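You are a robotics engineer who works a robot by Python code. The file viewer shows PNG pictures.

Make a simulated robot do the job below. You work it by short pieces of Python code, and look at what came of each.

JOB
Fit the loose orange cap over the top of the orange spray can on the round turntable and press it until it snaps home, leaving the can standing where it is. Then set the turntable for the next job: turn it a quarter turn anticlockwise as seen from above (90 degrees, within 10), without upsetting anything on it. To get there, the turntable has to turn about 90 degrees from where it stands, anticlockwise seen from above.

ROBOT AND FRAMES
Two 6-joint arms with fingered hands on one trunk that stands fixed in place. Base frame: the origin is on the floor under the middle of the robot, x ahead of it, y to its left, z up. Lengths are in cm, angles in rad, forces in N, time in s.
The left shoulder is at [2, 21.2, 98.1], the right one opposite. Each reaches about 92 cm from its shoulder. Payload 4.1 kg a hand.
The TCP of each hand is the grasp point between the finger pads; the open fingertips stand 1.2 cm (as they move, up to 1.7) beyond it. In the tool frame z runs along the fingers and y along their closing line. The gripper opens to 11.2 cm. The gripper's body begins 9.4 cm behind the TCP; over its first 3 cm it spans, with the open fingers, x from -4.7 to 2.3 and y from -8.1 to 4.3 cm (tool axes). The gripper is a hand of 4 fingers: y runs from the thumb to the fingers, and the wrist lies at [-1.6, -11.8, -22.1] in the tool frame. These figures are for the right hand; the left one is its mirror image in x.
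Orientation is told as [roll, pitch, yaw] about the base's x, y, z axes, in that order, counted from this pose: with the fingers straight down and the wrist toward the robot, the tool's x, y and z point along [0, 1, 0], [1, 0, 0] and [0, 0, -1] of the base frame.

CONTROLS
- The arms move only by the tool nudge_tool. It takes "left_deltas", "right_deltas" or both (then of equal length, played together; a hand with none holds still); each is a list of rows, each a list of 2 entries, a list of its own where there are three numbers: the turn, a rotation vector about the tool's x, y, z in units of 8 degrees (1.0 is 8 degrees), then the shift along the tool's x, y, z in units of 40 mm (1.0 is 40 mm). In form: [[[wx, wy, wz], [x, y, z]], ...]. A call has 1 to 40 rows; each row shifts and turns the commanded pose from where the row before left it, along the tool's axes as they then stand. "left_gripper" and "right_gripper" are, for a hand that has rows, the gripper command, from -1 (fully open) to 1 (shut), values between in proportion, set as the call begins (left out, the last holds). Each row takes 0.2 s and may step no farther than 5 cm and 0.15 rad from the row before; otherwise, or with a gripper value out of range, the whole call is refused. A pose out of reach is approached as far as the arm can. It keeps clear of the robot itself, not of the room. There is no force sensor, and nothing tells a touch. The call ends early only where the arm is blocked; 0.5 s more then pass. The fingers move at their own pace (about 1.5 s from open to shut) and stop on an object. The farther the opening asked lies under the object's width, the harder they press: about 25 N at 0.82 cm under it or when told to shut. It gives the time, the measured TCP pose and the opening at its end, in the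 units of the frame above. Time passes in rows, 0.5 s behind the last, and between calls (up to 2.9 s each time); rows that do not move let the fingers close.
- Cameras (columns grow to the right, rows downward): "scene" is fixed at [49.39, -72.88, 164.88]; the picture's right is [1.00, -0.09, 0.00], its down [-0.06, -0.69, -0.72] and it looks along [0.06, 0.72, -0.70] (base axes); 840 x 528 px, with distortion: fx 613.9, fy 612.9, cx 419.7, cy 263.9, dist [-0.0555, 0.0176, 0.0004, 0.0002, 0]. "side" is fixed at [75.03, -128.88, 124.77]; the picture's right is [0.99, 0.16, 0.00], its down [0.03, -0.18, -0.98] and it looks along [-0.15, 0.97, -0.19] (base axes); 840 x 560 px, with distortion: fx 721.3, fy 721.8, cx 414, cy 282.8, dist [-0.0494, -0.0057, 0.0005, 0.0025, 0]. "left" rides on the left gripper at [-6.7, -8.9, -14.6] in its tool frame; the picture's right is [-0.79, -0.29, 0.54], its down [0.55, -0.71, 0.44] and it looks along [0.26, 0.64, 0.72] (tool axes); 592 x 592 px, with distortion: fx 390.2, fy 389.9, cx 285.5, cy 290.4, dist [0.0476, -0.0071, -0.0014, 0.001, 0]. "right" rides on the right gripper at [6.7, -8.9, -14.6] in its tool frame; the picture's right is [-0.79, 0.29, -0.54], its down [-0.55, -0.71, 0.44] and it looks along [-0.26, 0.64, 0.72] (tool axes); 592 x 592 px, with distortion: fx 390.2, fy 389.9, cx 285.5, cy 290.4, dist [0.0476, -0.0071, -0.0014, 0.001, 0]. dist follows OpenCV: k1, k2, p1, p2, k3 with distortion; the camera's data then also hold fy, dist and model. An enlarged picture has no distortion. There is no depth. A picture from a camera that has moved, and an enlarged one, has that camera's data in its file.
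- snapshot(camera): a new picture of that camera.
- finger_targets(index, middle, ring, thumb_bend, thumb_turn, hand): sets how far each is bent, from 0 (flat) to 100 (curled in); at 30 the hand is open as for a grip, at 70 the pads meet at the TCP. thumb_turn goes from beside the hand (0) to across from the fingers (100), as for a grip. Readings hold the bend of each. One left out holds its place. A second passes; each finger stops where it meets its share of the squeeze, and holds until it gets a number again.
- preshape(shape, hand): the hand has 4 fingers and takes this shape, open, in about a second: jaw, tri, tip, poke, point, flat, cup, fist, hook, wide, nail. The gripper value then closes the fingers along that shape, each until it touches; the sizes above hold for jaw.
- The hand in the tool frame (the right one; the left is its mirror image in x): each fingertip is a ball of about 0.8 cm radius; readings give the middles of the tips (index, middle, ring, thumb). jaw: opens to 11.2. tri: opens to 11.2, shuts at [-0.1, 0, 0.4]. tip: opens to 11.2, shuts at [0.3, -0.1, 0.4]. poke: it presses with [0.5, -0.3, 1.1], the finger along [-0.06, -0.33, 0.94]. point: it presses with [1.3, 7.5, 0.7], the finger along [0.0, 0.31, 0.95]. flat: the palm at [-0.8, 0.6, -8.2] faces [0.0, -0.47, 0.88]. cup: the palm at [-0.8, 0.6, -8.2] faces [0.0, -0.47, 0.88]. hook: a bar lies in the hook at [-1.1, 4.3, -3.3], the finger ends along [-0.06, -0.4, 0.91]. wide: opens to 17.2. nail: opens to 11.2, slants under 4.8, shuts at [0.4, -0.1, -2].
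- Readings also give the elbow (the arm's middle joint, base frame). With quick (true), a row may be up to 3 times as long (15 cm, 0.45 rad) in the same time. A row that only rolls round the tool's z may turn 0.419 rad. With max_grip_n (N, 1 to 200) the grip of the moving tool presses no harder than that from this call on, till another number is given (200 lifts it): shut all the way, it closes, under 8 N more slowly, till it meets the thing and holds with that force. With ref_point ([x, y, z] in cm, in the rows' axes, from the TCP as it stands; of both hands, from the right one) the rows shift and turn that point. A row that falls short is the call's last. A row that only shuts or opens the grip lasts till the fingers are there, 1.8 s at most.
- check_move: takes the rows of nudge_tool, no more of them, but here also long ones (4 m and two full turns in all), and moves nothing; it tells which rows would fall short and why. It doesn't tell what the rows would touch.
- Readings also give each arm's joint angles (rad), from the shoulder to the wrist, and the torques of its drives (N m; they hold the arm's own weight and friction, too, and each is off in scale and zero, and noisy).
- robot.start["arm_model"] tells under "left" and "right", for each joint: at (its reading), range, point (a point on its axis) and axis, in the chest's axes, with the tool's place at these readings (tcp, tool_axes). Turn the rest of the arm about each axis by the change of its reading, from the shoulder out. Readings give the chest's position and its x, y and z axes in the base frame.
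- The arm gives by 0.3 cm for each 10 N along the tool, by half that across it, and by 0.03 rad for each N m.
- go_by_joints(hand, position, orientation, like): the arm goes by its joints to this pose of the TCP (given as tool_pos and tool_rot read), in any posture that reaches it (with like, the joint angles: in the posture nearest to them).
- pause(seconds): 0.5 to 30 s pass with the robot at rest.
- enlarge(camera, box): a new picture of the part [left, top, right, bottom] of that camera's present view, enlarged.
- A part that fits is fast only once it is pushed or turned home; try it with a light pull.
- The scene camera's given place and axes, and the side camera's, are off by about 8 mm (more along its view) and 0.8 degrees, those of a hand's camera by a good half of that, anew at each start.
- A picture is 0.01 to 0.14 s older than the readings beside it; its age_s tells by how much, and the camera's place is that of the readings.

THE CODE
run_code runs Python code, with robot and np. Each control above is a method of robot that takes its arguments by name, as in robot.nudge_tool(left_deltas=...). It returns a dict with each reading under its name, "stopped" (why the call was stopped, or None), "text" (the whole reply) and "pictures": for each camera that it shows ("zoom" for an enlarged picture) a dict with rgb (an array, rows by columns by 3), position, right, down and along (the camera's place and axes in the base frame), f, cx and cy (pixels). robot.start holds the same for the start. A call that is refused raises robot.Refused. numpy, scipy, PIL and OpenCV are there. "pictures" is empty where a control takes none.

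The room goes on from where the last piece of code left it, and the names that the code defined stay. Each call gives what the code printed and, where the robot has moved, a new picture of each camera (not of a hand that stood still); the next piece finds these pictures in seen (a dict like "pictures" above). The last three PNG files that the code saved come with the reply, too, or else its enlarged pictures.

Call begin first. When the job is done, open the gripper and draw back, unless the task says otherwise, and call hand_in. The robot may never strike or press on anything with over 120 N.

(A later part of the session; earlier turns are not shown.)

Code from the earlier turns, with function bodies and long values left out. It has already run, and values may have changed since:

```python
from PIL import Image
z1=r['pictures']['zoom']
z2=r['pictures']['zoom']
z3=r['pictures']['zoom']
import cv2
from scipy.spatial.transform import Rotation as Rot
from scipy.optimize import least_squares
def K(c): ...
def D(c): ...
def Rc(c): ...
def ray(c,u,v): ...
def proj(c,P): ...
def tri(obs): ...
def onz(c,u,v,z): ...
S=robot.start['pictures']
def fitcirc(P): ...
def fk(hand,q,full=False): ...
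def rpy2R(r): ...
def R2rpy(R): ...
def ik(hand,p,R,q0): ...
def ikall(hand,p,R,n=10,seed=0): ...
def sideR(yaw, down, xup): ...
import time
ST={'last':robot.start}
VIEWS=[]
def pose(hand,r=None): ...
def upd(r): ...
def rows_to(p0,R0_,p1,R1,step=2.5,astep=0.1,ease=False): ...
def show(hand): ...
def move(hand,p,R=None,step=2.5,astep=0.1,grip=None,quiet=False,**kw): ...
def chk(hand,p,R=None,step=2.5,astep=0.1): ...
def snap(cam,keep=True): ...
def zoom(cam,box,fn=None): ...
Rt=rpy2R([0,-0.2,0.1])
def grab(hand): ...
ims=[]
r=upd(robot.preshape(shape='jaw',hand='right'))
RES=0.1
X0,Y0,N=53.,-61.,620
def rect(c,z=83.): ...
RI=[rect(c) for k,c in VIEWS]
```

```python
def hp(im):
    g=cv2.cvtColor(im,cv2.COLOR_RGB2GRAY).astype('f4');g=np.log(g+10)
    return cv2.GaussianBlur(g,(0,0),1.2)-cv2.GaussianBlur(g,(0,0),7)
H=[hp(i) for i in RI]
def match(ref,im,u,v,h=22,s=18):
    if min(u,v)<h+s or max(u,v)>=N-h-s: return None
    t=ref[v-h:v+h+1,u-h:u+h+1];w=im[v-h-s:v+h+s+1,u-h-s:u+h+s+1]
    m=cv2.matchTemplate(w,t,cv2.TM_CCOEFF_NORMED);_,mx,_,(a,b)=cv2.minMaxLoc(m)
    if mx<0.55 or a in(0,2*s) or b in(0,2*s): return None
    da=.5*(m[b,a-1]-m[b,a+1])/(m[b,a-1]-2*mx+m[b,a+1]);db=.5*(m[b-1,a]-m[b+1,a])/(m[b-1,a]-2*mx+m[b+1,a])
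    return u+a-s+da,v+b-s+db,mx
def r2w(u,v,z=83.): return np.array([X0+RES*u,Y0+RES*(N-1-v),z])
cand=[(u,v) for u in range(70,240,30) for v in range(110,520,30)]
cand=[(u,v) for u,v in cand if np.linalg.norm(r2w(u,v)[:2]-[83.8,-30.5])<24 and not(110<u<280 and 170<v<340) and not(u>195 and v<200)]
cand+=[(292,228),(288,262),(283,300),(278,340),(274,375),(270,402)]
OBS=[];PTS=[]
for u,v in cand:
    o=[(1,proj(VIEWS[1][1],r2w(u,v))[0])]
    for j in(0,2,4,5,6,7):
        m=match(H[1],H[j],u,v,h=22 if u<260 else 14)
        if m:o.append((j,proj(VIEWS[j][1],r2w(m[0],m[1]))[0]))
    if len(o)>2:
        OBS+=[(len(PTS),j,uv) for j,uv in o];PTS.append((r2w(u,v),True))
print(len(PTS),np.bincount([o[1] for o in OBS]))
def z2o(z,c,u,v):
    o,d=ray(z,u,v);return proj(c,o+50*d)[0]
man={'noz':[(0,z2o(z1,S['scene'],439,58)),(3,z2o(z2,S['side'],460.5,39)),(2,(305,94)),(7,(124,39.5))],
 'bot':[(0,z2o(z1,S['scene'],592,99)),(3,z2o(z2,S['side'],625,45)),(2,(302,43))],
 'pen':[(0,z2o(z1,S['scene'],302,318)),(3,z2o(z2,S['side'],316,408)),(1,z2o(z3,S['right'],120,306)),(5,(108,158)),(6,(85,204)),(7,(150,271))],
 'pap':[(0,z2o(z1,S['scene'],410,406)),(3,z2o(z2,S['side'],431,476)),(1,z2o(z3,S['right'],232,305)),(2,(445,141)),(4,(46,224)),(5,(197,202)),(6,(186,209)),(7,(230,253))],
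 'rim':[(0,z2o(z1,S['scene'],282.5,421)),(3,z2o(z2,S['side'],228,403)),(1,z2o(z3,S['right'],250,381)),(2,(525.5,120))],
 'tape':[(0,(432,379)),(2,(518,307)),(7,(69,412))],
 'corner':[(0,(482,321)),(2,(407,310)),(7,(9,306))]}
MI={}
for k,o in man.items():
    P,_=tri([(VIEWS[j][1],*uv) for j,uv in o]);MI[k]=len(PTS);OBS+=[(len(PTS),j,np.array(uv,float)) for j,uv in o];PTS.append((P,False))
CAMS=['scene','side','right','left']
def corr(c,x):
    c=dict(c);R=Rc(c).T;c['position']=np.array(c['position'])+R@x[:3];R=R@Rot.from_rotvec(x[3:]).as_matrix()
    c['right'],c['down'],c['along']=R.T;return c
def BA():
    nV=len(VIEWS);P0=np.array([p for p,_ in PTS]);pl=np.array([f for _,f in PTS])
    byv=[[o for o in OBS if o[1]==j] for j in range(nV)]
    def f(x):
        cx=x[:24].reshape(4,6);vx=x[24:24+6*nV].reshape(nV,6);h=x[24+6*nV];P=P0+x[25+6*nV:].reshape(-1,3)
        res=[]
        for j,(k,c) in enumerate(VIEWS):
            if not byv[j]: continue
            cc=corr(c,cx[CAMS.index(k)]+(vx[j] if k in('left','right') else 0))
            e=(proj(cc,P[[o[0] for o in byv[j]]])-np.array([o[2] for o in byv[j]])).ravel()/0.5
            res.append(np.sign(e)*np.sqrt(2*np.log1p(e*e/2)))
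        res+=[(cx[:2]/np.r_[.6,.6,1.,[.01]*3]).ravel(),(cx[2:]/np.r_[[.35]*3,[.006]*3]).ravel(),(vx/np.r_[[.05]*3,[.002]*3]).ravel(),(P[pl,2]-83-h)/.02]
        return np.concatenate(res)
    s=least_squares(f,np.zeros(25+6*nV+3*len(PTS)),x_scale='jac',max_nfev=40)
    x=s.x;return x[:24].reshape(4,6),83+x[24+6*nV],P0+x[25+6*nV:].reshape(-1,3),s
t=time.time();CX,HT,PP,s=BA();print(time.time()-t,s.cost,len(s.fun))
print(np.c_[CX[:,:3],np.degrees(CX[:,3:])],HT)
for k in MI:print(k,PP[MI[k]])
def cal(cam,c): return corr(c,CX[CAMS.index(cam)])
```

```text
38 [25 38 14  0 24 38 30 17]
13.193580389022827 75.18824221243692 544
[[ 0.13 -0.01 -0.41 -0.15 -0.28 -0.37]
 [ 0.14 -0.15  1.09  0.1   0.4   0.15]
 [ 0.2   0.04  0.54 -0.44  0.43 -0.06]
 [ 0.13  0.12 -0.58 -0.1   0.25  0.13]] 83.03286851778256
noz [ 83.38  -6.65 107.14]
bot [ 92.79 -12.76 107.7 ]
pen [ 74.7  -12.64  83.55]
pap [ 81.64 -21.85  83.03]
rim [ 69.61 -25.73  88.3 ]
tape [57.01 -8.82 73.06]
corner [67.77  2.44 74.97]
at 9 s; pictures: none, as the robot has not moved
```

```python
def basis(a):
    a=np.array(a,float);a/=np.linalg.norm(a);e=np.cross(a,[0,1,0.] if abs(a[1])<.9 else [1,0,0.]);e/=np.linalg.norm(e);return e,np.cross(a,e),a
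def circ(c,r,a=(0,0,1),n=72):
    e,f,_=basis(a);t=np.linspace(0,2*np.pi,n,endpoint=False);return np.array(c)+r*(np.outer(np.cos(t),e)+np.outer(np.sin(t),f))
def omask(rgb):
    f=rgb.astype('f4');return ((f[...,0]-f[...,2])/(f.sum(2)+20)>0.36)&(f[...,1]<0.62*f[...,0])
def blob(c,P):
    m=omask(c['rgb']).astype('u1');m=cv2.morphologyEx(m,cv2.MORPH_CLOSE,np.ones((3,3)));cs,_=cv2.findContours(m,cv2.RETR_EXTERNAL,cv2.CHAIN_APPROX_NONE)
    uv=proj(c,P)[0];cs=[k for k in cs if len(k)>30]
    k=max(cs,key=lambda k:cv2.pointPolygonTest(k,(float(uv[0]),float(uv[1])),True));return k[:,0,:].astype(float)
def hulld(c,pts3,uv):
    h=cv2.convexHull(proj(c,pts3).astype('f4'))[:,0,:].astype(float)
    a=h;b=np.roll(h,-1,0);n=np.c_[(b-a)[:,1],-(b-a)[:,0]];n/=np.linalg.norm(n,axis=1)[:,None]+1e-12
    if ((h.mean(0)-a)*n).sum(1).mean()>0:n=-n
    return ((uv[:,None,:]-a[None])*n[None]).sum(2).max(1)
vs=[cal('scene',z1),cal('side',z2),cal('right',z3)]+[cal(*VIEWS[j]) for j in(2,5,6,7)]
bl=[blob(c,[69.6,-25.7,86]) for c in vs]
def f(x): return np.concatenate([hulld(c,np.r_[circ([x[0],x[1],83.2],x[2]-.1),circ([x[0],x[1],83.5],x[2]),circ([x[0],x[1],x[3]],x[2])],b)+.5 for c,b in zip(vs,bl)])
s=least_squares(f,[69.6,-25.7,3.3,88.3],loss='soft_l1',diff_step=1e-4);print('cap',s.x,np.std(s.fun));CAP0=s.x
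def draw(c,curves,fn=None,col=(0,255,0)):
    im=c['rgb'].copy()
    for P in curves:
        uv=proj(c,P);cv2.polylines(im,[np.round(uv*16).astype('i4')],len(P)>2,col,1,cv2.LINE_AA,4)
    if fn:Image.fromarray(im).save(fn)
    return im
za=cal('side',zoom('side',[520,245,620,335]));zb=cal('scene',zoom('scene',[555,205,655,295]))
Image.fromarray(za['rgb']).save('a.png');Image.fromarray(zb['rgb']).save('b.png')
c5=cal(*VIEWS[5]);c4=cal(*VIEWS[4]);c3=cal('right',z3);c1=cal('scene',z1)
pts=[onz(c3,u,v,83.03) for u,v in [(36,290),(40,250),(50,365),(100,450),(200,527),(300,560),(360,562),(420,545),(470,500),(260,153)]]+[onz(c1,u,v,83.03) for u,v in [(111,490),(120,420),(160,345),(240,275),(330,245),(450,243),(600,285),(670,330)]]
print(fitcirc(pts))
```

```text
cap [ 69.63 -25.61   3.12  88.32] 2.4469878814738526
(array([ 83.52, -31.38]), np.float64(27.422890753382415), array([-0.03,  0.11, -0.05,  0.07, -0.07, -0.04,  0.08,  0.15, -0.11, -0.04, -0.14,  0.09, -0.03,  0.09, -0.08, -0.18,  0.28, -0.11]))
at 9 s; pictures: a.png, b.png
```

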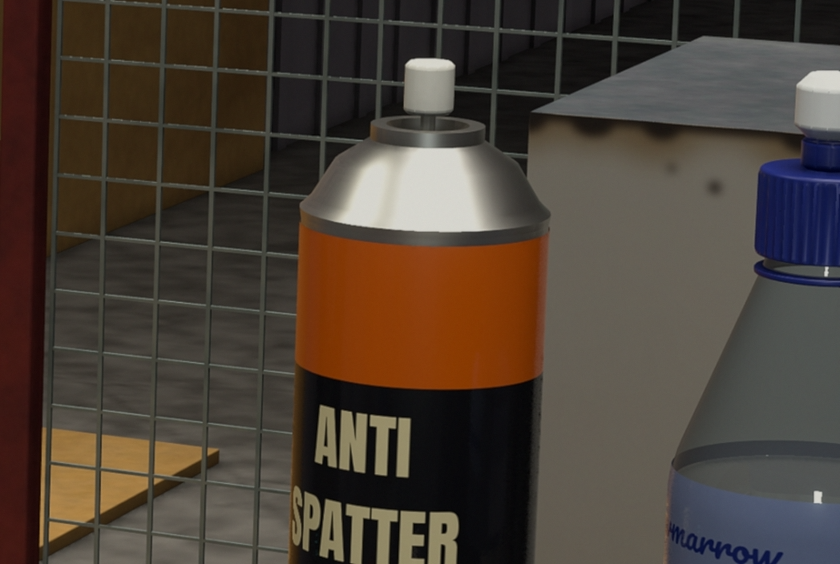

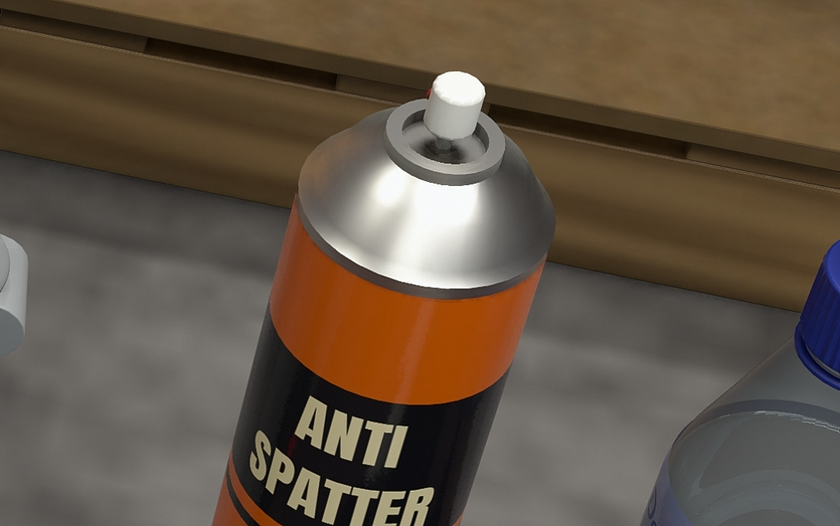

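```python
print('noz',tri([(za,430,62),(zb,459,89)]),'valve ring',tri([(za,428.5,125),(zb,445.5,136)]))
CAN=tri([(za,428.5,125),(zb,445.5,136)])[0]
def onaxis(c,u,v,xy):
    o,d=ray(c,u,v);n=np.r_[d[:2],0];t=((np.r_[xy,0]-o)@n)/(d@n);return o+t*d
for nm,(u,v) in dict(l=(300,207),r=(551,215),l2=(295,359),r2=(545,368),lv=(371,125),rv=(486,128)).items():
    P=onaxis(za,u,v,CAN[:2]);print(nm,P,np.linalg.norm(P[:2]-CAN[:2]))
cv_=[circ([*CAN[:2],z],r) for z,r in[(103.3,3.05),(102.9,3.05),(99.4,3.0),(107.15,.6),(83.05,3.0)]]
capc=[circ([*CAP0[:2],83.05],3.3),circ([*CAP0[:2],88.3],3.3)]
Image.fromarray(np.hstack([draw(za,cv_)[:526],draw(zb,cv_)[:526]])).save('a.png')
zc=cal('side',zoom('side',[440,375,530,455]));zd=cal('scene',zoom('scene',[490,375,580,455]));ze=cal('right',zoom('right',[195,285,290,380]))
Image.fromarray(np.hstack([draw(zc,capc)[:526],draw(zd,capc)[:526],draw(ze,capc)[:526]])).save('b.png')
```

```text
noz (array([ 83.35,  -6.86, 107.2 ]), array([0., 0.])) valve ring (array([ 83.4 ,  -6.73, 105.5 ]), array([0.02, 0.02]))
l [ 80.11  -6.59 103.17] 3.30053808539931
r [ 86.64  -7.04 103.2 ] 3.246829574995786
l2 [80.11 -6.59 99.  ] 3.294585958751743
r2 [86.66 -7.04 99.05] 3.2689763732078676
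lv [ 81.89  -6.64 105.45] 1.5155661270703336
rv [ 84.87  -6.85 105.47] 1.4739313493335924
at 9 s; pictures: a.png
```

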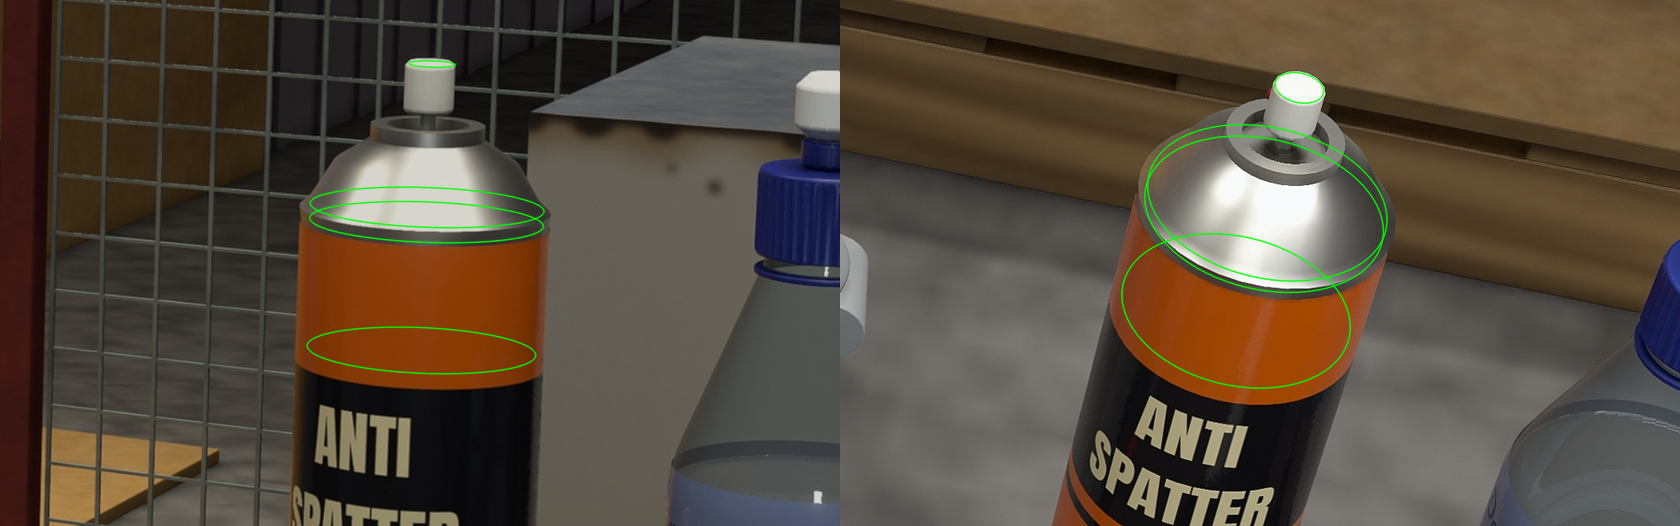

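View /workdir/runs/start0/b.png

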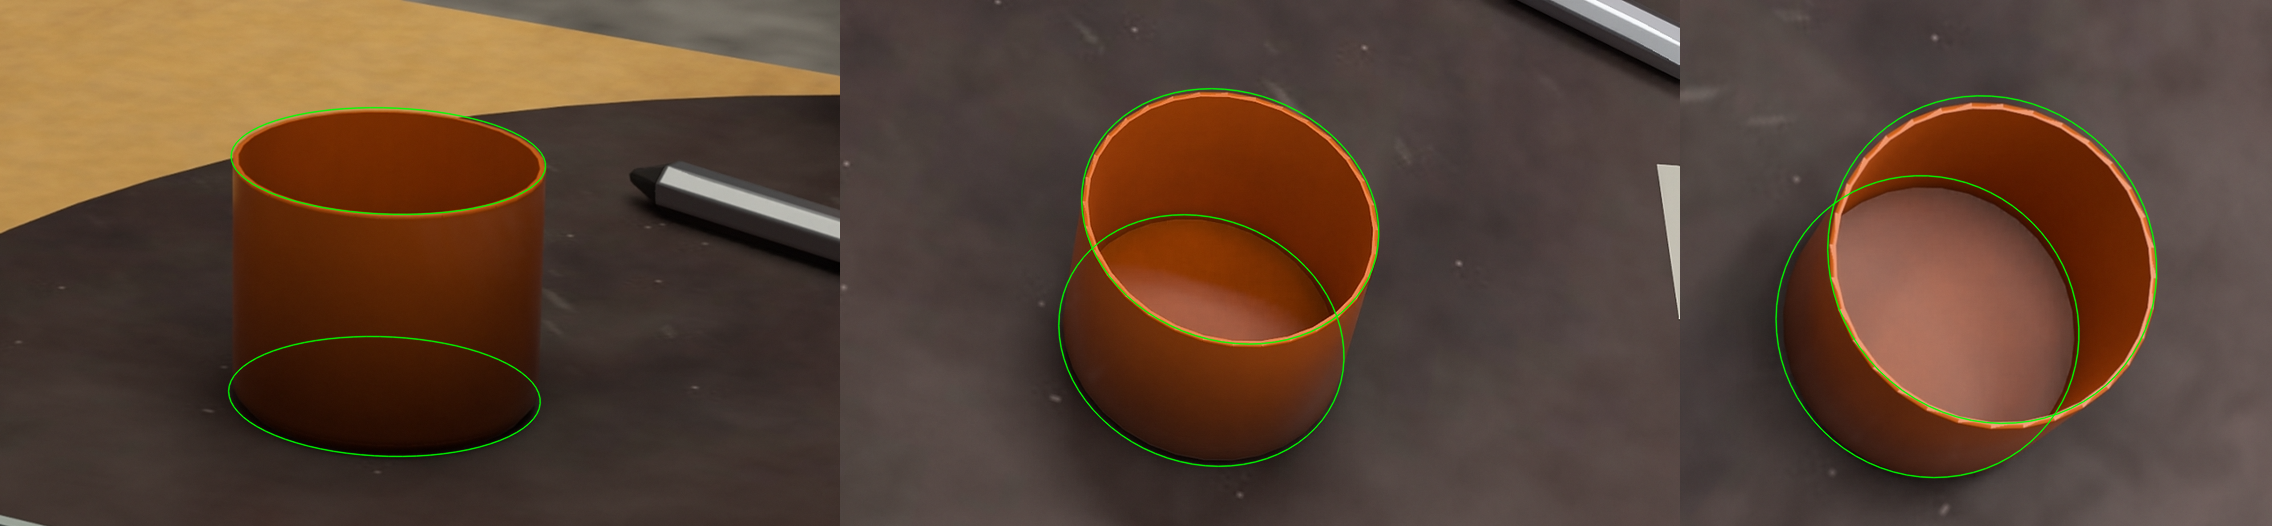

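```python
CAP=np.array([69.62,-25.62,83.03]);CAN=np.array([83.39,-6.76,103.2])
TH=20;Rpick=sideR(-15,TH,-1);Rplace=sideR(25,-TH,1)
Ppick=CAP+[0,0,2.8]-0.7*Rpick[:,2]
Ppre=np.array([58,-23,108.])
qpre,e=ik('right',Ppre,Rpick,[0.06,0.5,0,1.96,-0.35,-0.78,-1.54]);print(qpre,e)
q=qpre
for P in [Ppick+[-7,2,12],Ppick+[-7,2,3],Ppick]:
    q,e=ik('right',P,Rpick,q);print(P,q,e,fk('right',q,True)[2][[3,5]])
q0=np.array(ST['last']['right_joint angles'])
for s_ in np.linspace(0,1,9):
    p,R,J=fk('right',q0+(qpre-q0)*s_,True);print(round(s_,2),p,'cam',p+R@[6.7,-8.9,-14.6],'wrist',J[5])
for P in [[62,-20,108],[72,-12,112],[82.7,-7.1,111],[82.7,-7.1,105.2]]:
    print(P,ik('right',np.array(P),Rplace,[-0.3,1.2,0,1.1,0.4,-1.0,1.1]))
```

```text
[-0.15  0.14  0.    2.21 -0.35 -0.4  -1.43] 2.802675718270523e-14
[ 61.98 -23.45  98.07] [-0.03  0.4   0.    2.22 -0.4  -0.68 -1.49] 3.9647410837943825e-12 [[ 19.97 -32.04 129.01]
 [ 39.38 -29.62 107.18]]
[ 61.98 -23.45  89.07] [ 0.05  0.61  0.    2.26 -0.41 -0.92 -1.59] 6.20855057842568e-14 [[ 26.29 -32.27 124.28]
 [ 39.38 -29.62  98.19]]
[ 68.98 -25.45  86.07] [ 0.12  0.76  0.    1.99 -0.53 -0.83 -1.49] 6.375664709630956e-14 [[ 30.25 -32.76 119.74]
 [ 46.38 -31.62  95.18]]
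0.0 [ 58.19 -22.13 115.94] cam [ 53.6  -16.66 132.86] wrist [ 50.13 -25.52 139.51]
0.12 [ 59.66 -22.43 114.13] cam [ 51.87 -17.01 129.86] wrist [ 49.87 -25.92 137.03]
0.25 [ 60.82 -22.66 112.38] cam [ 50.02 -17.9  126.45] wrist [ 49.16 -26.36 134.35]
0.38 [ 61.62 -22.8  110.79] cam [ 48.19 -19.19 122.79] wrist [ 47.99 -26.83 131.53]
0.5 [ 62.01 -22.84 109.45] cam [ 46.49 -20.76 119.04] wrist [ 46.37 -27.32 128.62]
0.62 [ 61.92 -22.82 108.46] cam [ 44.91 -22.46 115.39] wrist [ 44.28 -27.82 125.68]
0.75 [ 61.26 -22.79 107.87] cam [ 43.42 -24.18 112.01] wrist [ 41.75 -28.3  122.74]
0.88 [ 59.98 -22.83 107.72] cam [ 41.91 -25.85 109.07] wrist [ 38.78 -28.76 119.87]
1.0 [ 58. -23. 108.] cam [ 40.23 -27.45 106.7 ] wrist [ 35.39 -29.17 117.12]
[62, -20, 108] (array([-0.26,  0.7 ,  0.  ,  2.15,  0.36, -1.64,  1.32]), np.float64(5.440495740794673e-14))
[72, -12, 112] (array([-0.38,  0.83,  0.  ,  1.64,  0.49, -1.32,  1.11]), np.float64(2.8855627976951095e-14))
[82.7, -7.1, 111] (array([-0.37,  1.13,  0.  ,  0.98,  0.56, -1.01,  0.92]), np.float64(6.109584539214249e-12))
[82.7, -7.1, 105.2] (array([-0.34,  1.22,  0.  ,  1.  ,  0.5 , -1.09,  1.01]), np.float64(1.0766144126078298e-13))
at 9 s; pictures: none, as the robot has not moved
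```

```python
r=upd(robot.go_by_joints(hand='right',position=list(map(float,Ppre)),orientation=list(map(float,R2rpy(Rpick))),like=list(map(float,qpre))));show('right')
pp,RR=pose('right');print(pp-Ppre,np.degrees(Rot.from_matrix(RR@Rpick.T).as_rotvec()))
P1=Ppick-7*Rpick[:,2]+[0,0,3]
chk('right',P1,Rpick)
if np.linalg.norm(pp-Ppre)<1: move('right',P1,Rpick,step=2)
```

```text
right t 11.8 [57.94, -23.02, 108.05] [-1.22, 0.001, 1.307] w 11.19 q [-0.148, 0.141, 0.0, 2.213, -0.356, -0.401, -1.431] stop None
[-0.06 -0.02  0.05] [-0.03  0.11 -0.11]
every row is in reach
right fingertips at the last pose, as now bent (base frame): [[64.3, -17.6, 90.2], [65.1, -17.7, 92.3], [65.6, -17.8, 94.6], [61.3, -29.9, 91.4]]
right t 14.1 [62.92, -23.64, 91.32] [-1.217, -0.001, 1.307] w 11.19 q [0.04, 0.564, 0.0, 2.227, -0.419, -0.841, -1.548] stop None
  err [ 0.29  0.11 -0.14] [ 0.13  0.25 -0.11]
at 14 s; pictures: scene, right, side
```

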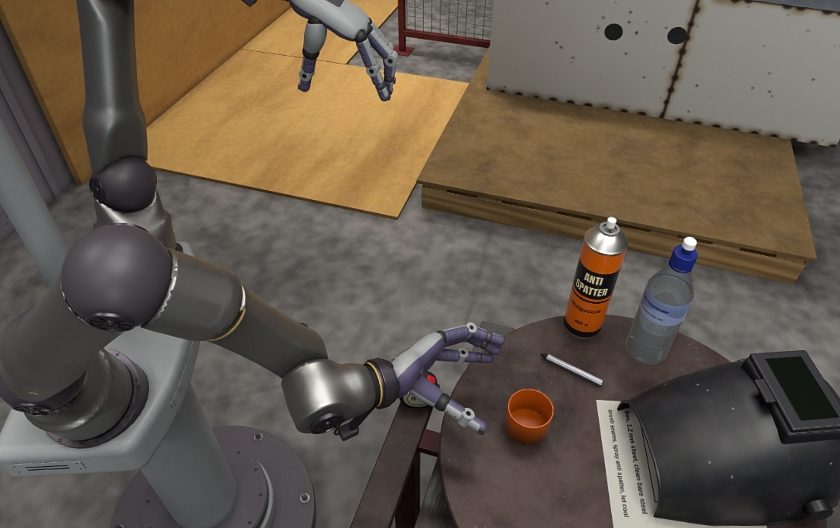

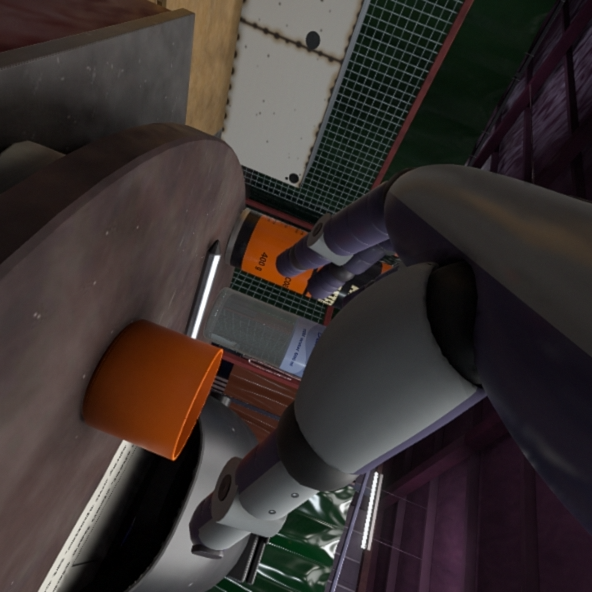

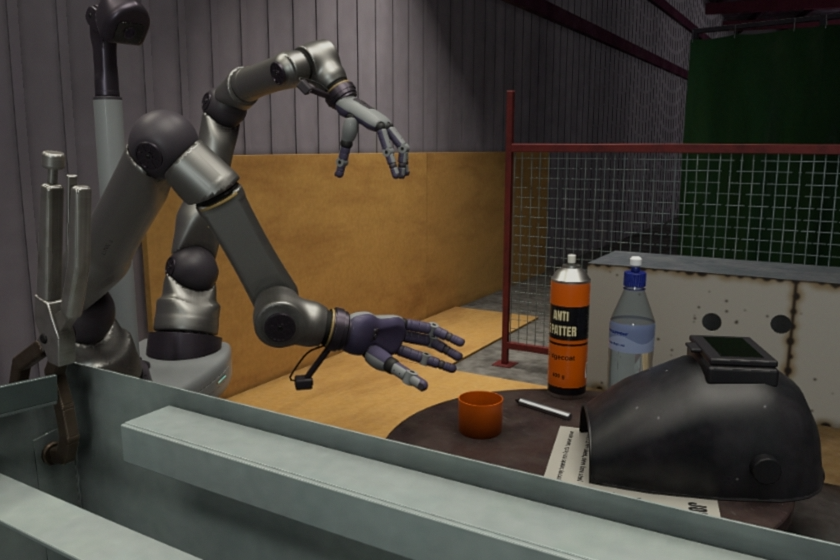

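```python
c=cal('right',seen['right']);capc=[circ(CAP,3.27),circ(CAP+[0,0,5.2],3.27)]
im0=draw(c,capc)
move('right',Ppick-2.5*Rpick[:,2]+[0,0,0.3],Rpick,step=1.2)
move('right',Ppick,Rpick,step=0.8)
c=cal('right',snap('right',False));Image.fromarray(np.hstack([im0,draw(c,capc)])).save('a.png')
p,R=pose('right');print(p+np.array(ST['last']['right_fingertips'])@R.T, 'cap ctr in tool',R.T@(CAP+[0,0,2.8]-p))
```

```text
right t 15.4 [66.55, -24.86, 87.35] [-1.228, 0.0, 1.308] w 11.19 q [0.105, 0.707, 0.0, 2.089, -0.494, -0.864, -1.529] stop None
  err [-0.17 -0.02  0.13] [-0.09 -0.35 -0.06]
right t 16.6 [69.07, -25.49, 86.02] [-1.22, 0.0, 1.315] w 11.19 q [0.124, 0.766, 0.0, 1.986, -0.545, -0.824, -1.487] stop None
  err [ 0.09 -0.04 -0.05] [0.03 0.1  0.34]
[[ 70.6  -19.37  84.79]
 [ 71.47 -19.57  86.96]
 [ 71.93 -19.64  89.24]
 [ 67.65 -31.75  85.93]] cap ctr in tool [-0.02  0.01  0.6 ]
at 17 s; pictures: scene, right, side, a.png
```

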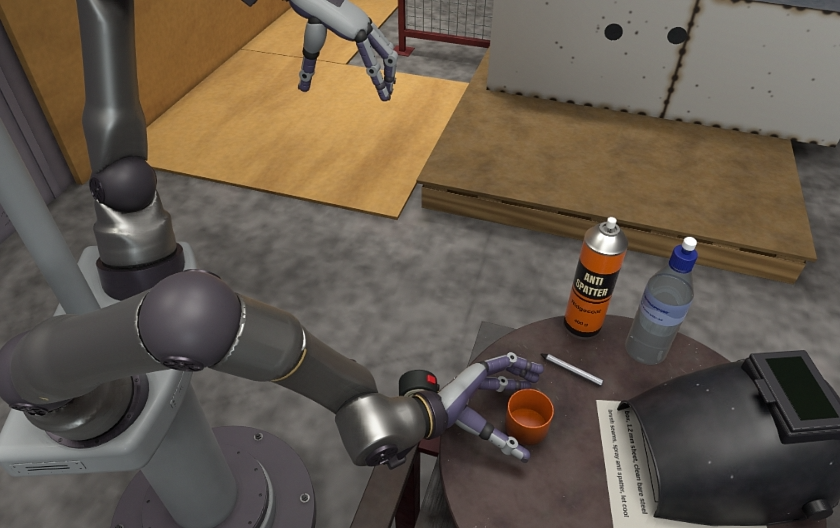

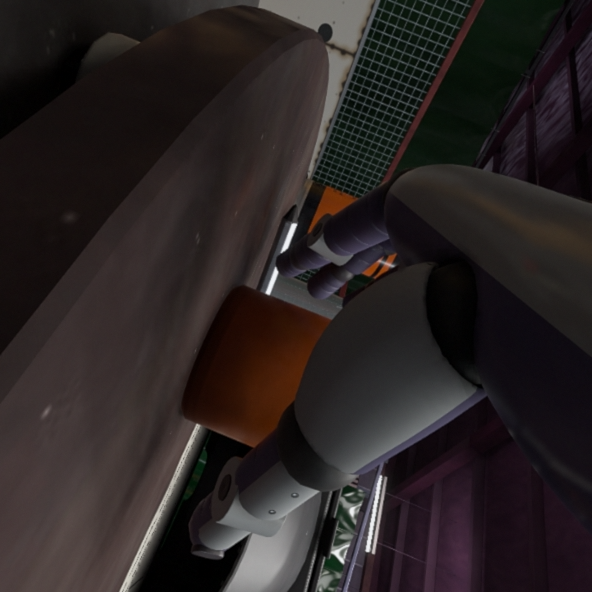

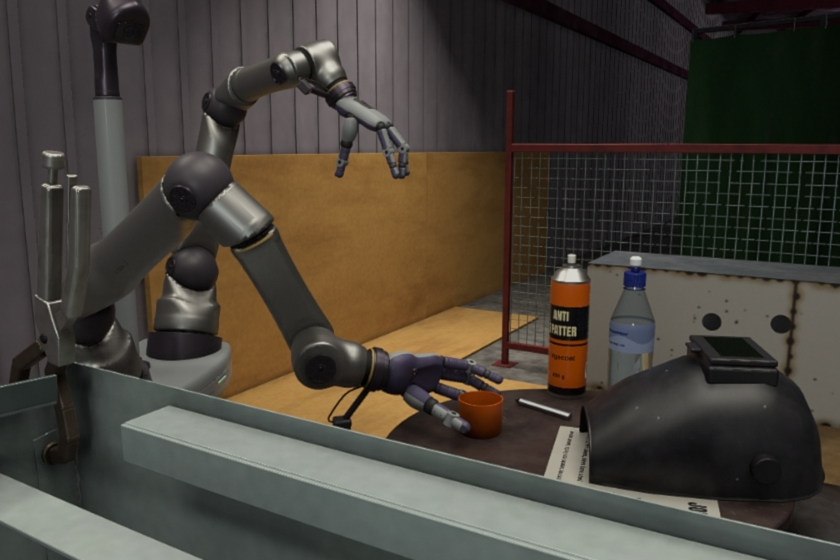

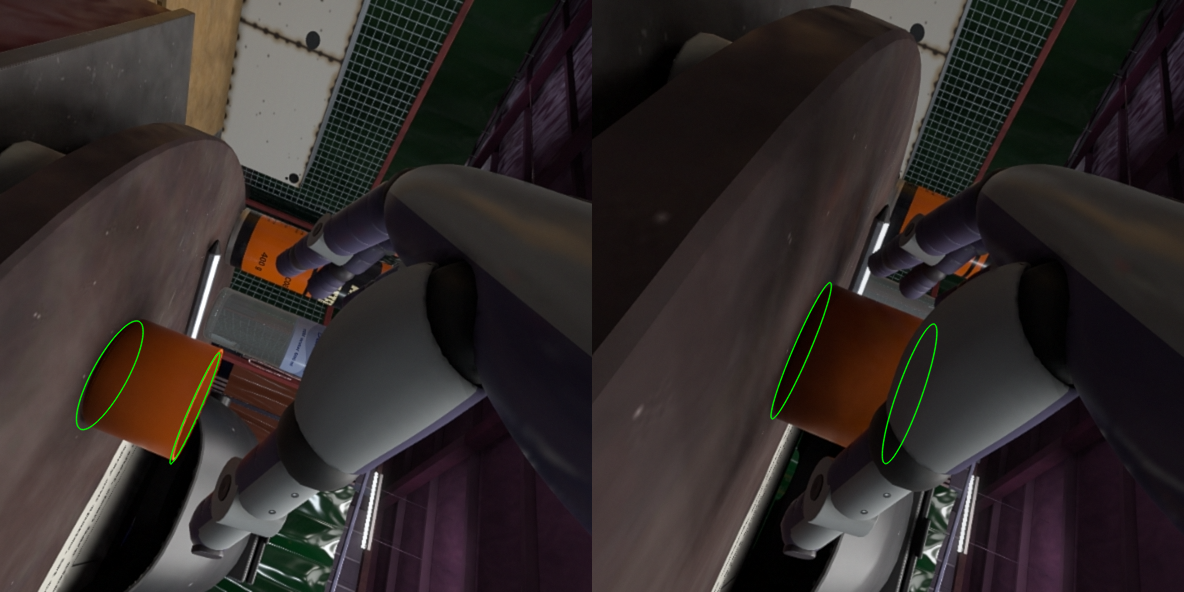

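```python
Z=[[0,0,0],[0,0,0]]
def gv(w): return float(1-2*w/11.2)
def tips(hand='right'):
    r=ST['last'];p,R=pose(hand);t=np.array(r[hand+'_fingertips']);print('bend',r[hand+'_bend'],'w',r[hand+'_width']);print(np.c_[t,p+t@R.T]);return p+t@R.T
r=upd(robot.nudge_tool(right_deltas=[Z]*3,right_gripper=gv(7.6),max_grip_n=18));T=tips()
print(np.linalg.norm(T[:,:2]-CAP[:2],axis=1))
zoom('scene',[460,340,590,480],'a.png');zoom('side',[400,340,540,460],'b.png');
```

```text
bend [43.0, 43.0, 43.0, 43.0, 99.0] w 7.62
[[  1.     4.43   0.51  70.29 -21.22  84.89]
 [ -1.11   4.59   0.42  70.95 -21.23  86.9 ]
 [ -3.34   4.58   0.15  71.45 -21.37  89.09]
 [ -0.05  -4.67   0.33  68.17 -30.07  85.93]]
[4.45 4.59 4.63 4.68]
at 18 s; pictures: scene, right, side, a.png, b.png
```

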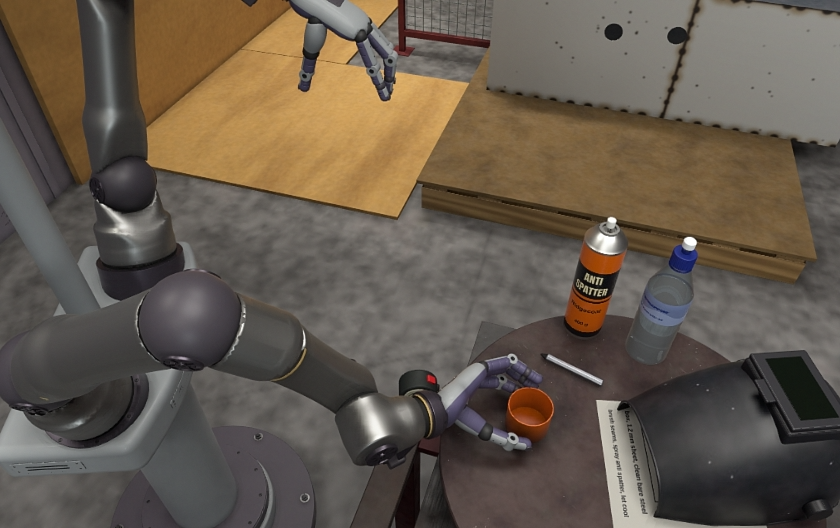

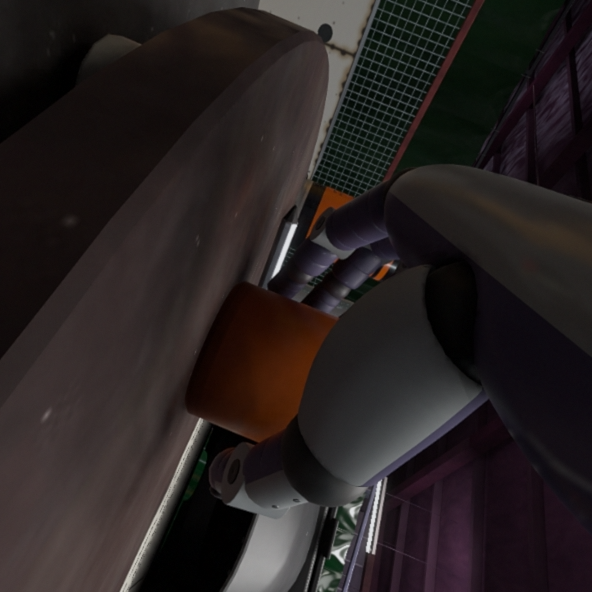

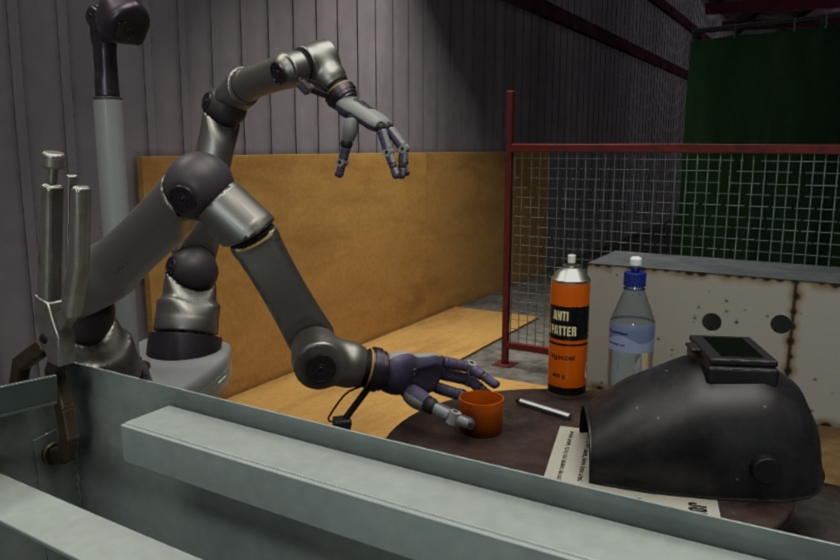

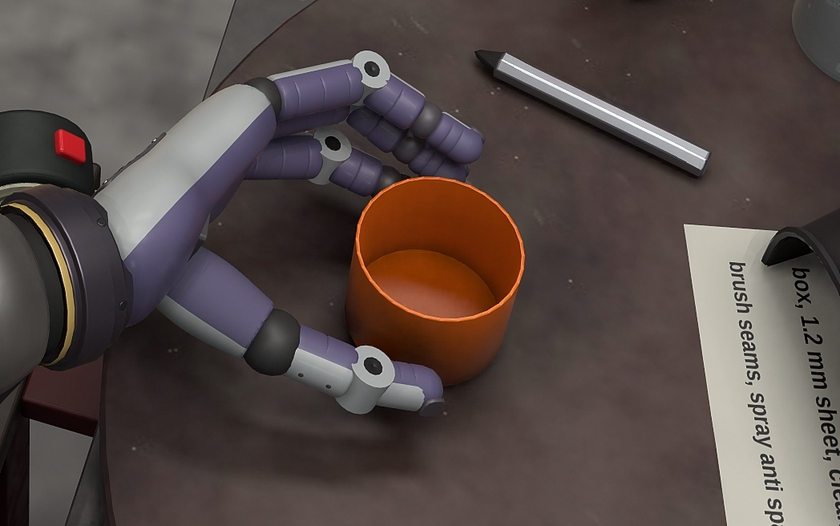

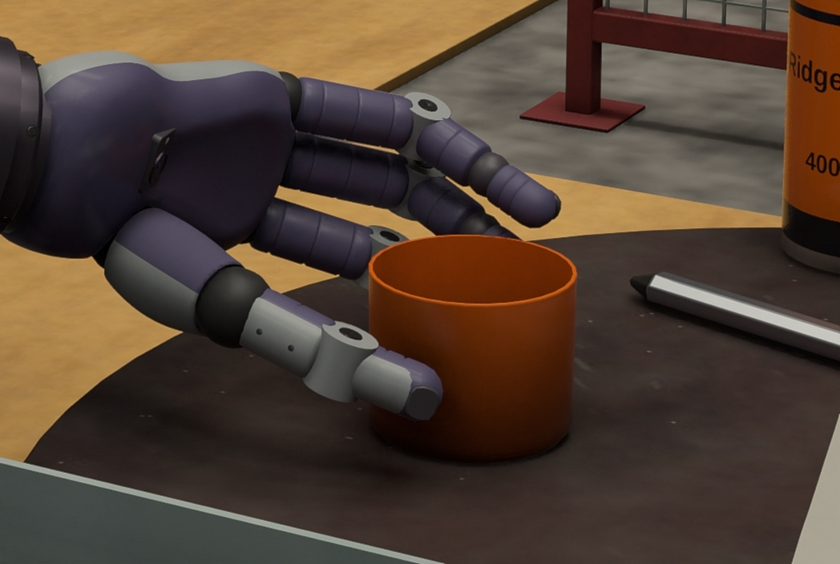

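```python
r=upd(robot.nudge_tool(right_deltas=[[[0,0,0],[0.03,0,0.3/4]]]));show('right')
r=upd(robot.finger_targets(index=62,middle=62,ring=33,thumb_bend=62,hand='right'));T=tips();print(r['stopped'])
r=upd(robot.pause(seconds=0.6));T=tips();show('right')
print(np.linalg.norm(T[:,:2]-CAP[:2],axis=1))
zc=cal('scene',zoom('scene',[480,360,580,470]));zd=cal('side',zoom('side',[420,350,530,450]));ze=cal('right',snap('right',False))
Image.fromarray(np.hstack([draw(zc,capc)[:526],draw(zd,capc)[:526],draw(ze,capc)[60:586]])).save('g1.png')
```

```text
right t 18.9 [69.13, -25.56, 85.83] [-1.218, 0.0, 1.315] w 7.63 q [0.127, 0.773, 0.0, 1.979, -0.55, -0.822, -1.484] stop None
bend [44.0, 43.0, 34.0, 41.0, 99.0] w 6.62
[[  1.12   4.35   0.47  70.35 -21.4   84.74]
 [ -1.14   4.46   0.76  71.38 -21.56  86.76]
 [ -3.34   5.95   0.03  71.83 -20.13  89.08]
 [  0.16  -3.76   0.46  68.59 -29.32  85.64]]
None
bend [44.0, 43.0, 33.0, 41.0, 99.0] w 6.62
[[  1.12   4.35   0.47  70.34 -21.4   84.72]
 [ -1.14   4.46   0.76  71.37 -21.56  86.74]
 [ -3.37   5.98  -0.04  71.77 -20.09  89.11]
 [  0.16  -3.76   0.46  68.58 -29.32  85.62]]
right t 20.5 [69.17, -25.59, 85.93] [-1.222, 0.0, 1.313] w 6.62 q [0.126, 0.771, 0.0, 1.981, -0.548, -0.826, -1.485] stop None
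[4.28 4.42 5.93 3.85]
at 20 s; pictures: scene, right, side
```

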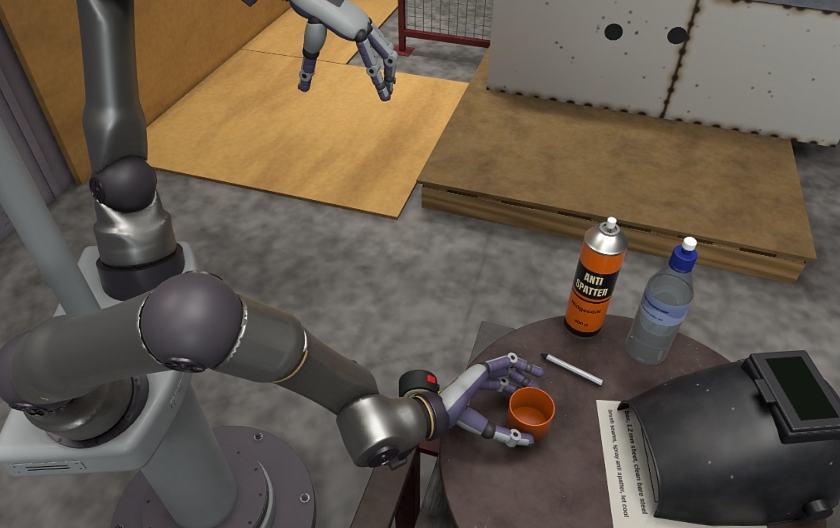

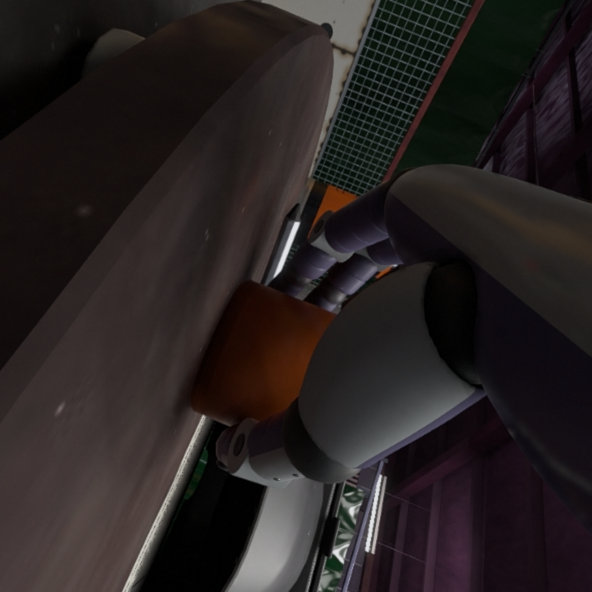

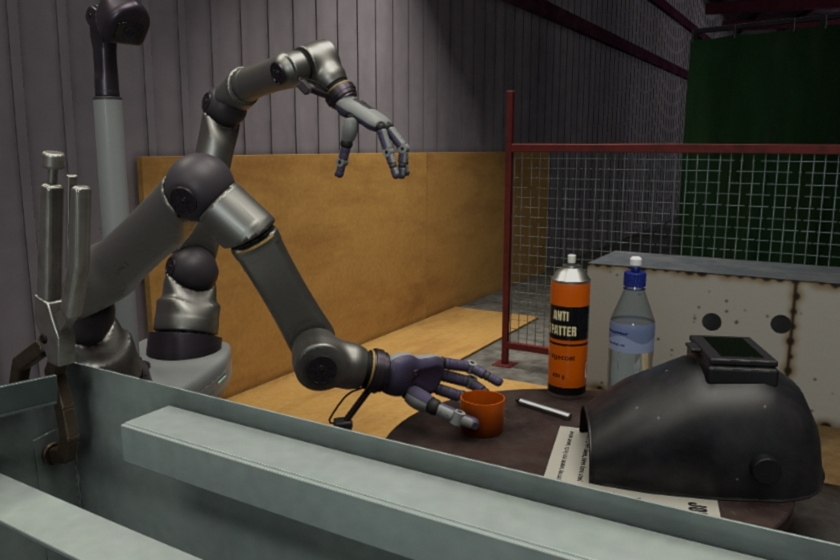

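View /workdir/runs/start0/g1.png

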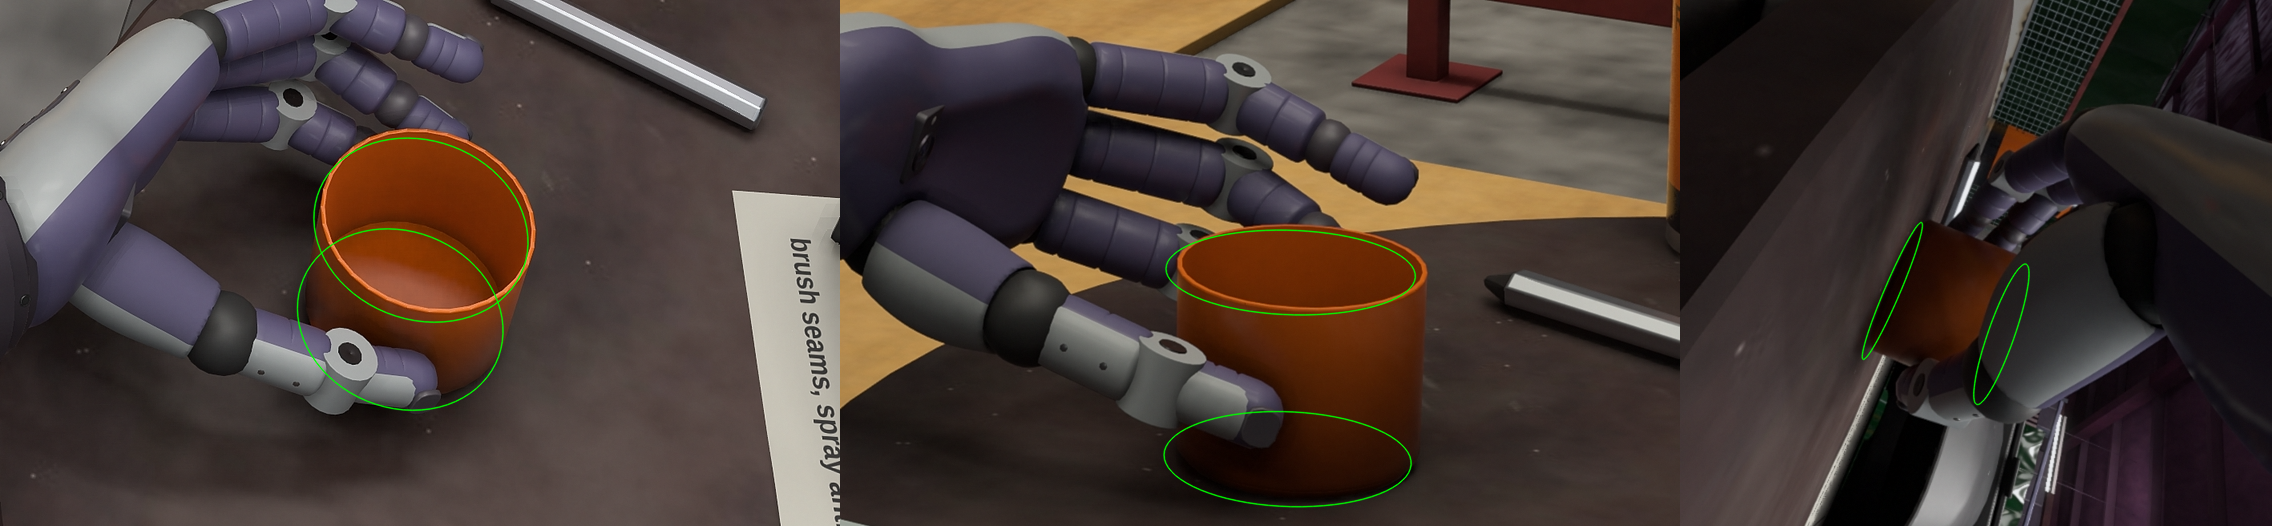

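```python
p,R=pose('right');PG,RG=p.copy(),R.copy()
move('right',p+[0,0,4],R,step=1);tips()
move('right',[63,-22,100],Rpick,step=2);tips()
Pflip=np.array([66,-18,106.])
print(np.degrees(Rot.from_matrix(Rpick.T@Rplace).as_rotvec()))
q0=np.array(ST['last']['right_joint angles'])
q1,e=ik('right',Pflip,Rplace,[-0.3,0.8,0,2,0.4,-1.4,1.2]);print(q0,q1,e)
for s_ in np.linspace(0,1,9):
    p,R,J=fk('right',q0+(q1-q0)*s_,True);print(round(s_,2),p,'cam',p+R@[6.7,-8.9,-14.6],'wrist',J[5],'x',R[:,0])
```

```text
right t 21.6 [69.16, -25.55, 89.88] [-1.218, 0.0, 1.315] w 6.61 q [0.098, 0.689, 0.0, 1.983, -0.553, -0.747, -1.44] stop None
  err [-0.01  0.04 -0.05] [0.06 0.22 0.11]
bend [44.0, 43.0, 33.0, 41.0, 99.0] w 6.61
[[  1.05   4.4    0.5   70.38 -21.32  88.72]
 [ -1.14   4.46   0.76  71.36 -21.52  90.69]
 [ -3.37   5.98  -0.04  71.76 -20.05  93.06]
 [  0.16  -3.76   0.46  68.57 -29.28  89.57]]
right t 23.4 [62.9, -21.98, 99.88] [-1.223, 0.0, 1.305] w 6.61 q [-0.086, 0.394, 0.0, 2.161, -0.34, -0.607, -1.501] stop None
  err [-0.1   0.02 -0.12] [-0.02 -0.07 -0.23]
bend [44.0, 43.0, 33.0, 41.0, 99.0] w 6.61
[[  1.05   4.4    0.5   64.16 -17.76  98.72]
 [ -1.14   4.46   0.76  65.14 -17.97 100.69]
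 [ -3.37   5.98  -0.04  65.54 -16.5  103.06]
 [  0.16  -3.76   0.46  62.28 -25.71  99.57]]
[  57.85  -61.56 -158.94]
[-0.09  0.39  0.    2.16 -0.34 -0.61 -1.5 ] [-0.26  0.81  0.    1.98  0.36 -1.59  1.3 ] 2.3920648001233603e-10
0.0 [ 63.06 -22.    99.98] cam [ 45.27 -26.37  98.65] wrist [ 40.41 -28.08 109.06] x [-0.33  0.09 -0.94]
0.12 [ 64.05 -20.36  99.52] cam [ 45.78 -21.69  98.24] wrist [ 41.11 -26.76 107.59] x [-0.35  0.49 -0.8 ]
0.25 [ 65.01 -18.65  99.5 ] cam [ 46.68 -17.51  99.15] wrist [ 41.69 -25.36 106.1 ] x [-0.31  0.8  -0.52]
0.38 [ 65.93 -17.12  99.98] cam [ 47.8  -14.39 101.02] wrist [ 42.16 -23.89 104.59] x [-0.23  0.96 -0.15]
0.5 [ 66.74 -16.03 100.94] cam [ 48.86 -12.65 103.37] wrist [ 42.51 -22.37 103.06] x [-0.16  0.96  0.25]
0.62 [ 67.31 -15.56 102.23] cam [ 49.55 -12.32 105.61] wrist [ 42.73 -20.79 101.53] x [-0.12  0.8   0.59]
0.75 [ 67.47 -15.78 103.65] cam [ 49.65 -13.19 107.23] wrist [ 42.83 -19.17  99.98] x [-0.13  0.52  0.84]
0.88 [ 67.07 -16.65 104.97] cam [ 49.03 -14.81 107.86] wrist [ 42.81 -17.51  98.43] x [-0.2   0.19  0.96]
1.0 [ 66. -18. 106.] cam [ 47.73 -16.7  107.3 ] wrist [ 42.67 -15.83  96.88] x [-0.31 -0.14  0.94]
at 23 s; pictures: scene, right, side
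```

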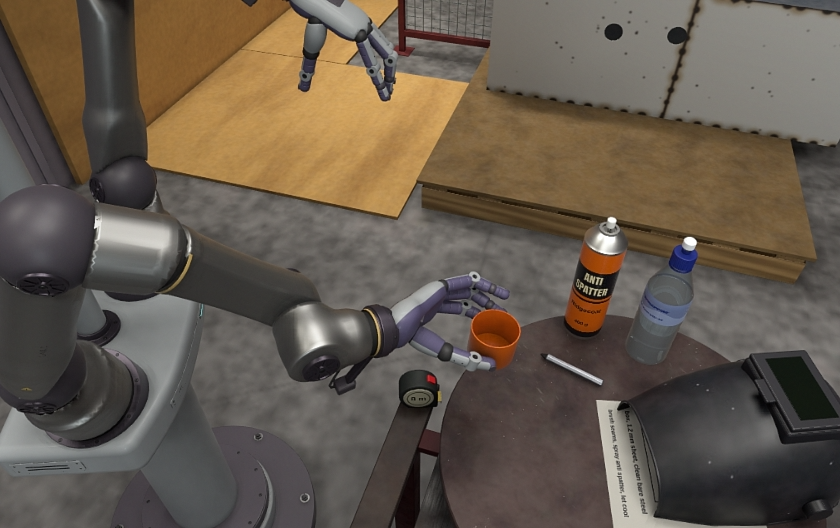

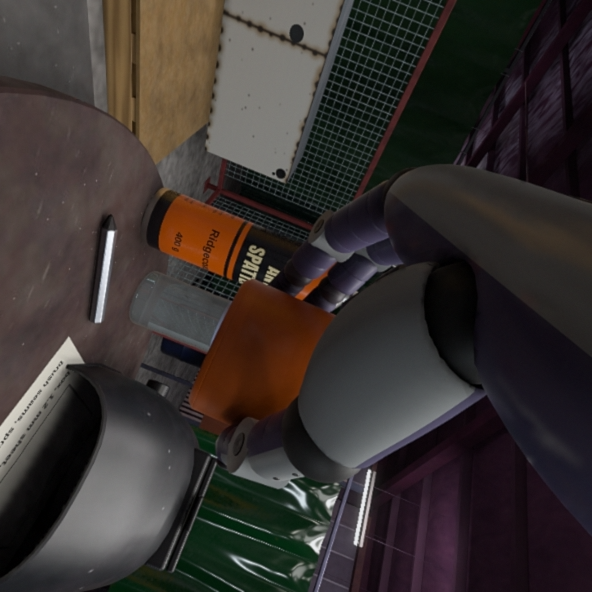

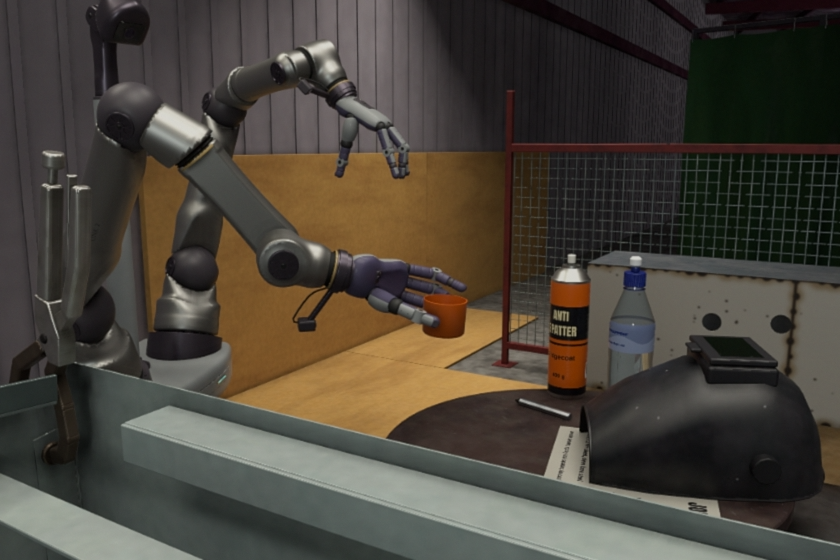

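```python
def path_rows(p0,Ra,poses):
    rows=[];p=np.array(p0,float);R=Ra
    for p1,R1 in poses:
        rv=Rot.from_matrix(R.T@R1).as_rotvec()
        rows.append([list(map(float,rv/np.radians(8))),list(map(float,R.T@(p1-p)/4))]);p=np.array(p1,float);R=R1
    return rows
poses=[fk('right',q0+(q1-q0)*s_) for s_ in np.linspace(0,1,33)[1:]]
rows=path_rows(*pose('right'),poses)
r=robot.check_move(right_deltas=rows);print(r['text'])
if 'every row is in reach' in r['text']:
    r=upd(robot.nudge_tool(right_deltas=rows));show('right');tips()
    pp,RR=pose('right');print(pp-Pflip,np.degrees(Rot.from_matrix(RR@Rplace.T).as_rotvec()))
```

```text
every row is in reach
right fingertips at the last pose, as now bent (base frame): [[68.1, -21.9, 107.2], [68.9, -21.6, 105.3], [69.7, -22.9, 102.9], [64.9, -14.4, 106.3]]
right t 30.3 [66.15, -18.02, 106.19] [1.925, -0.002, -1.131] w 6.61 q [-0.255, 0.815, 0.0, 1.976, 0.358, -1.587, 1.297] stop None
bend [44.0, 43.0, 33.0, 41.0, 99.0] w 6.61
[[  1.05   4.4    0.5   68.12 -21.95 107.36]
 [ -1.14   4.46   0.76  69.05 -21.59 105.39]
 [ -3.37   5.98  -0.04  69.72 -22.95 103.03]
 [  0.16  -3.76   0.46  64.89 -14.46 106.49]]
[ 0.15 -0.02  0.19] [ 0.02 -0.32  0.2 ]
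at 30 s; pictures: scene, right, side
```

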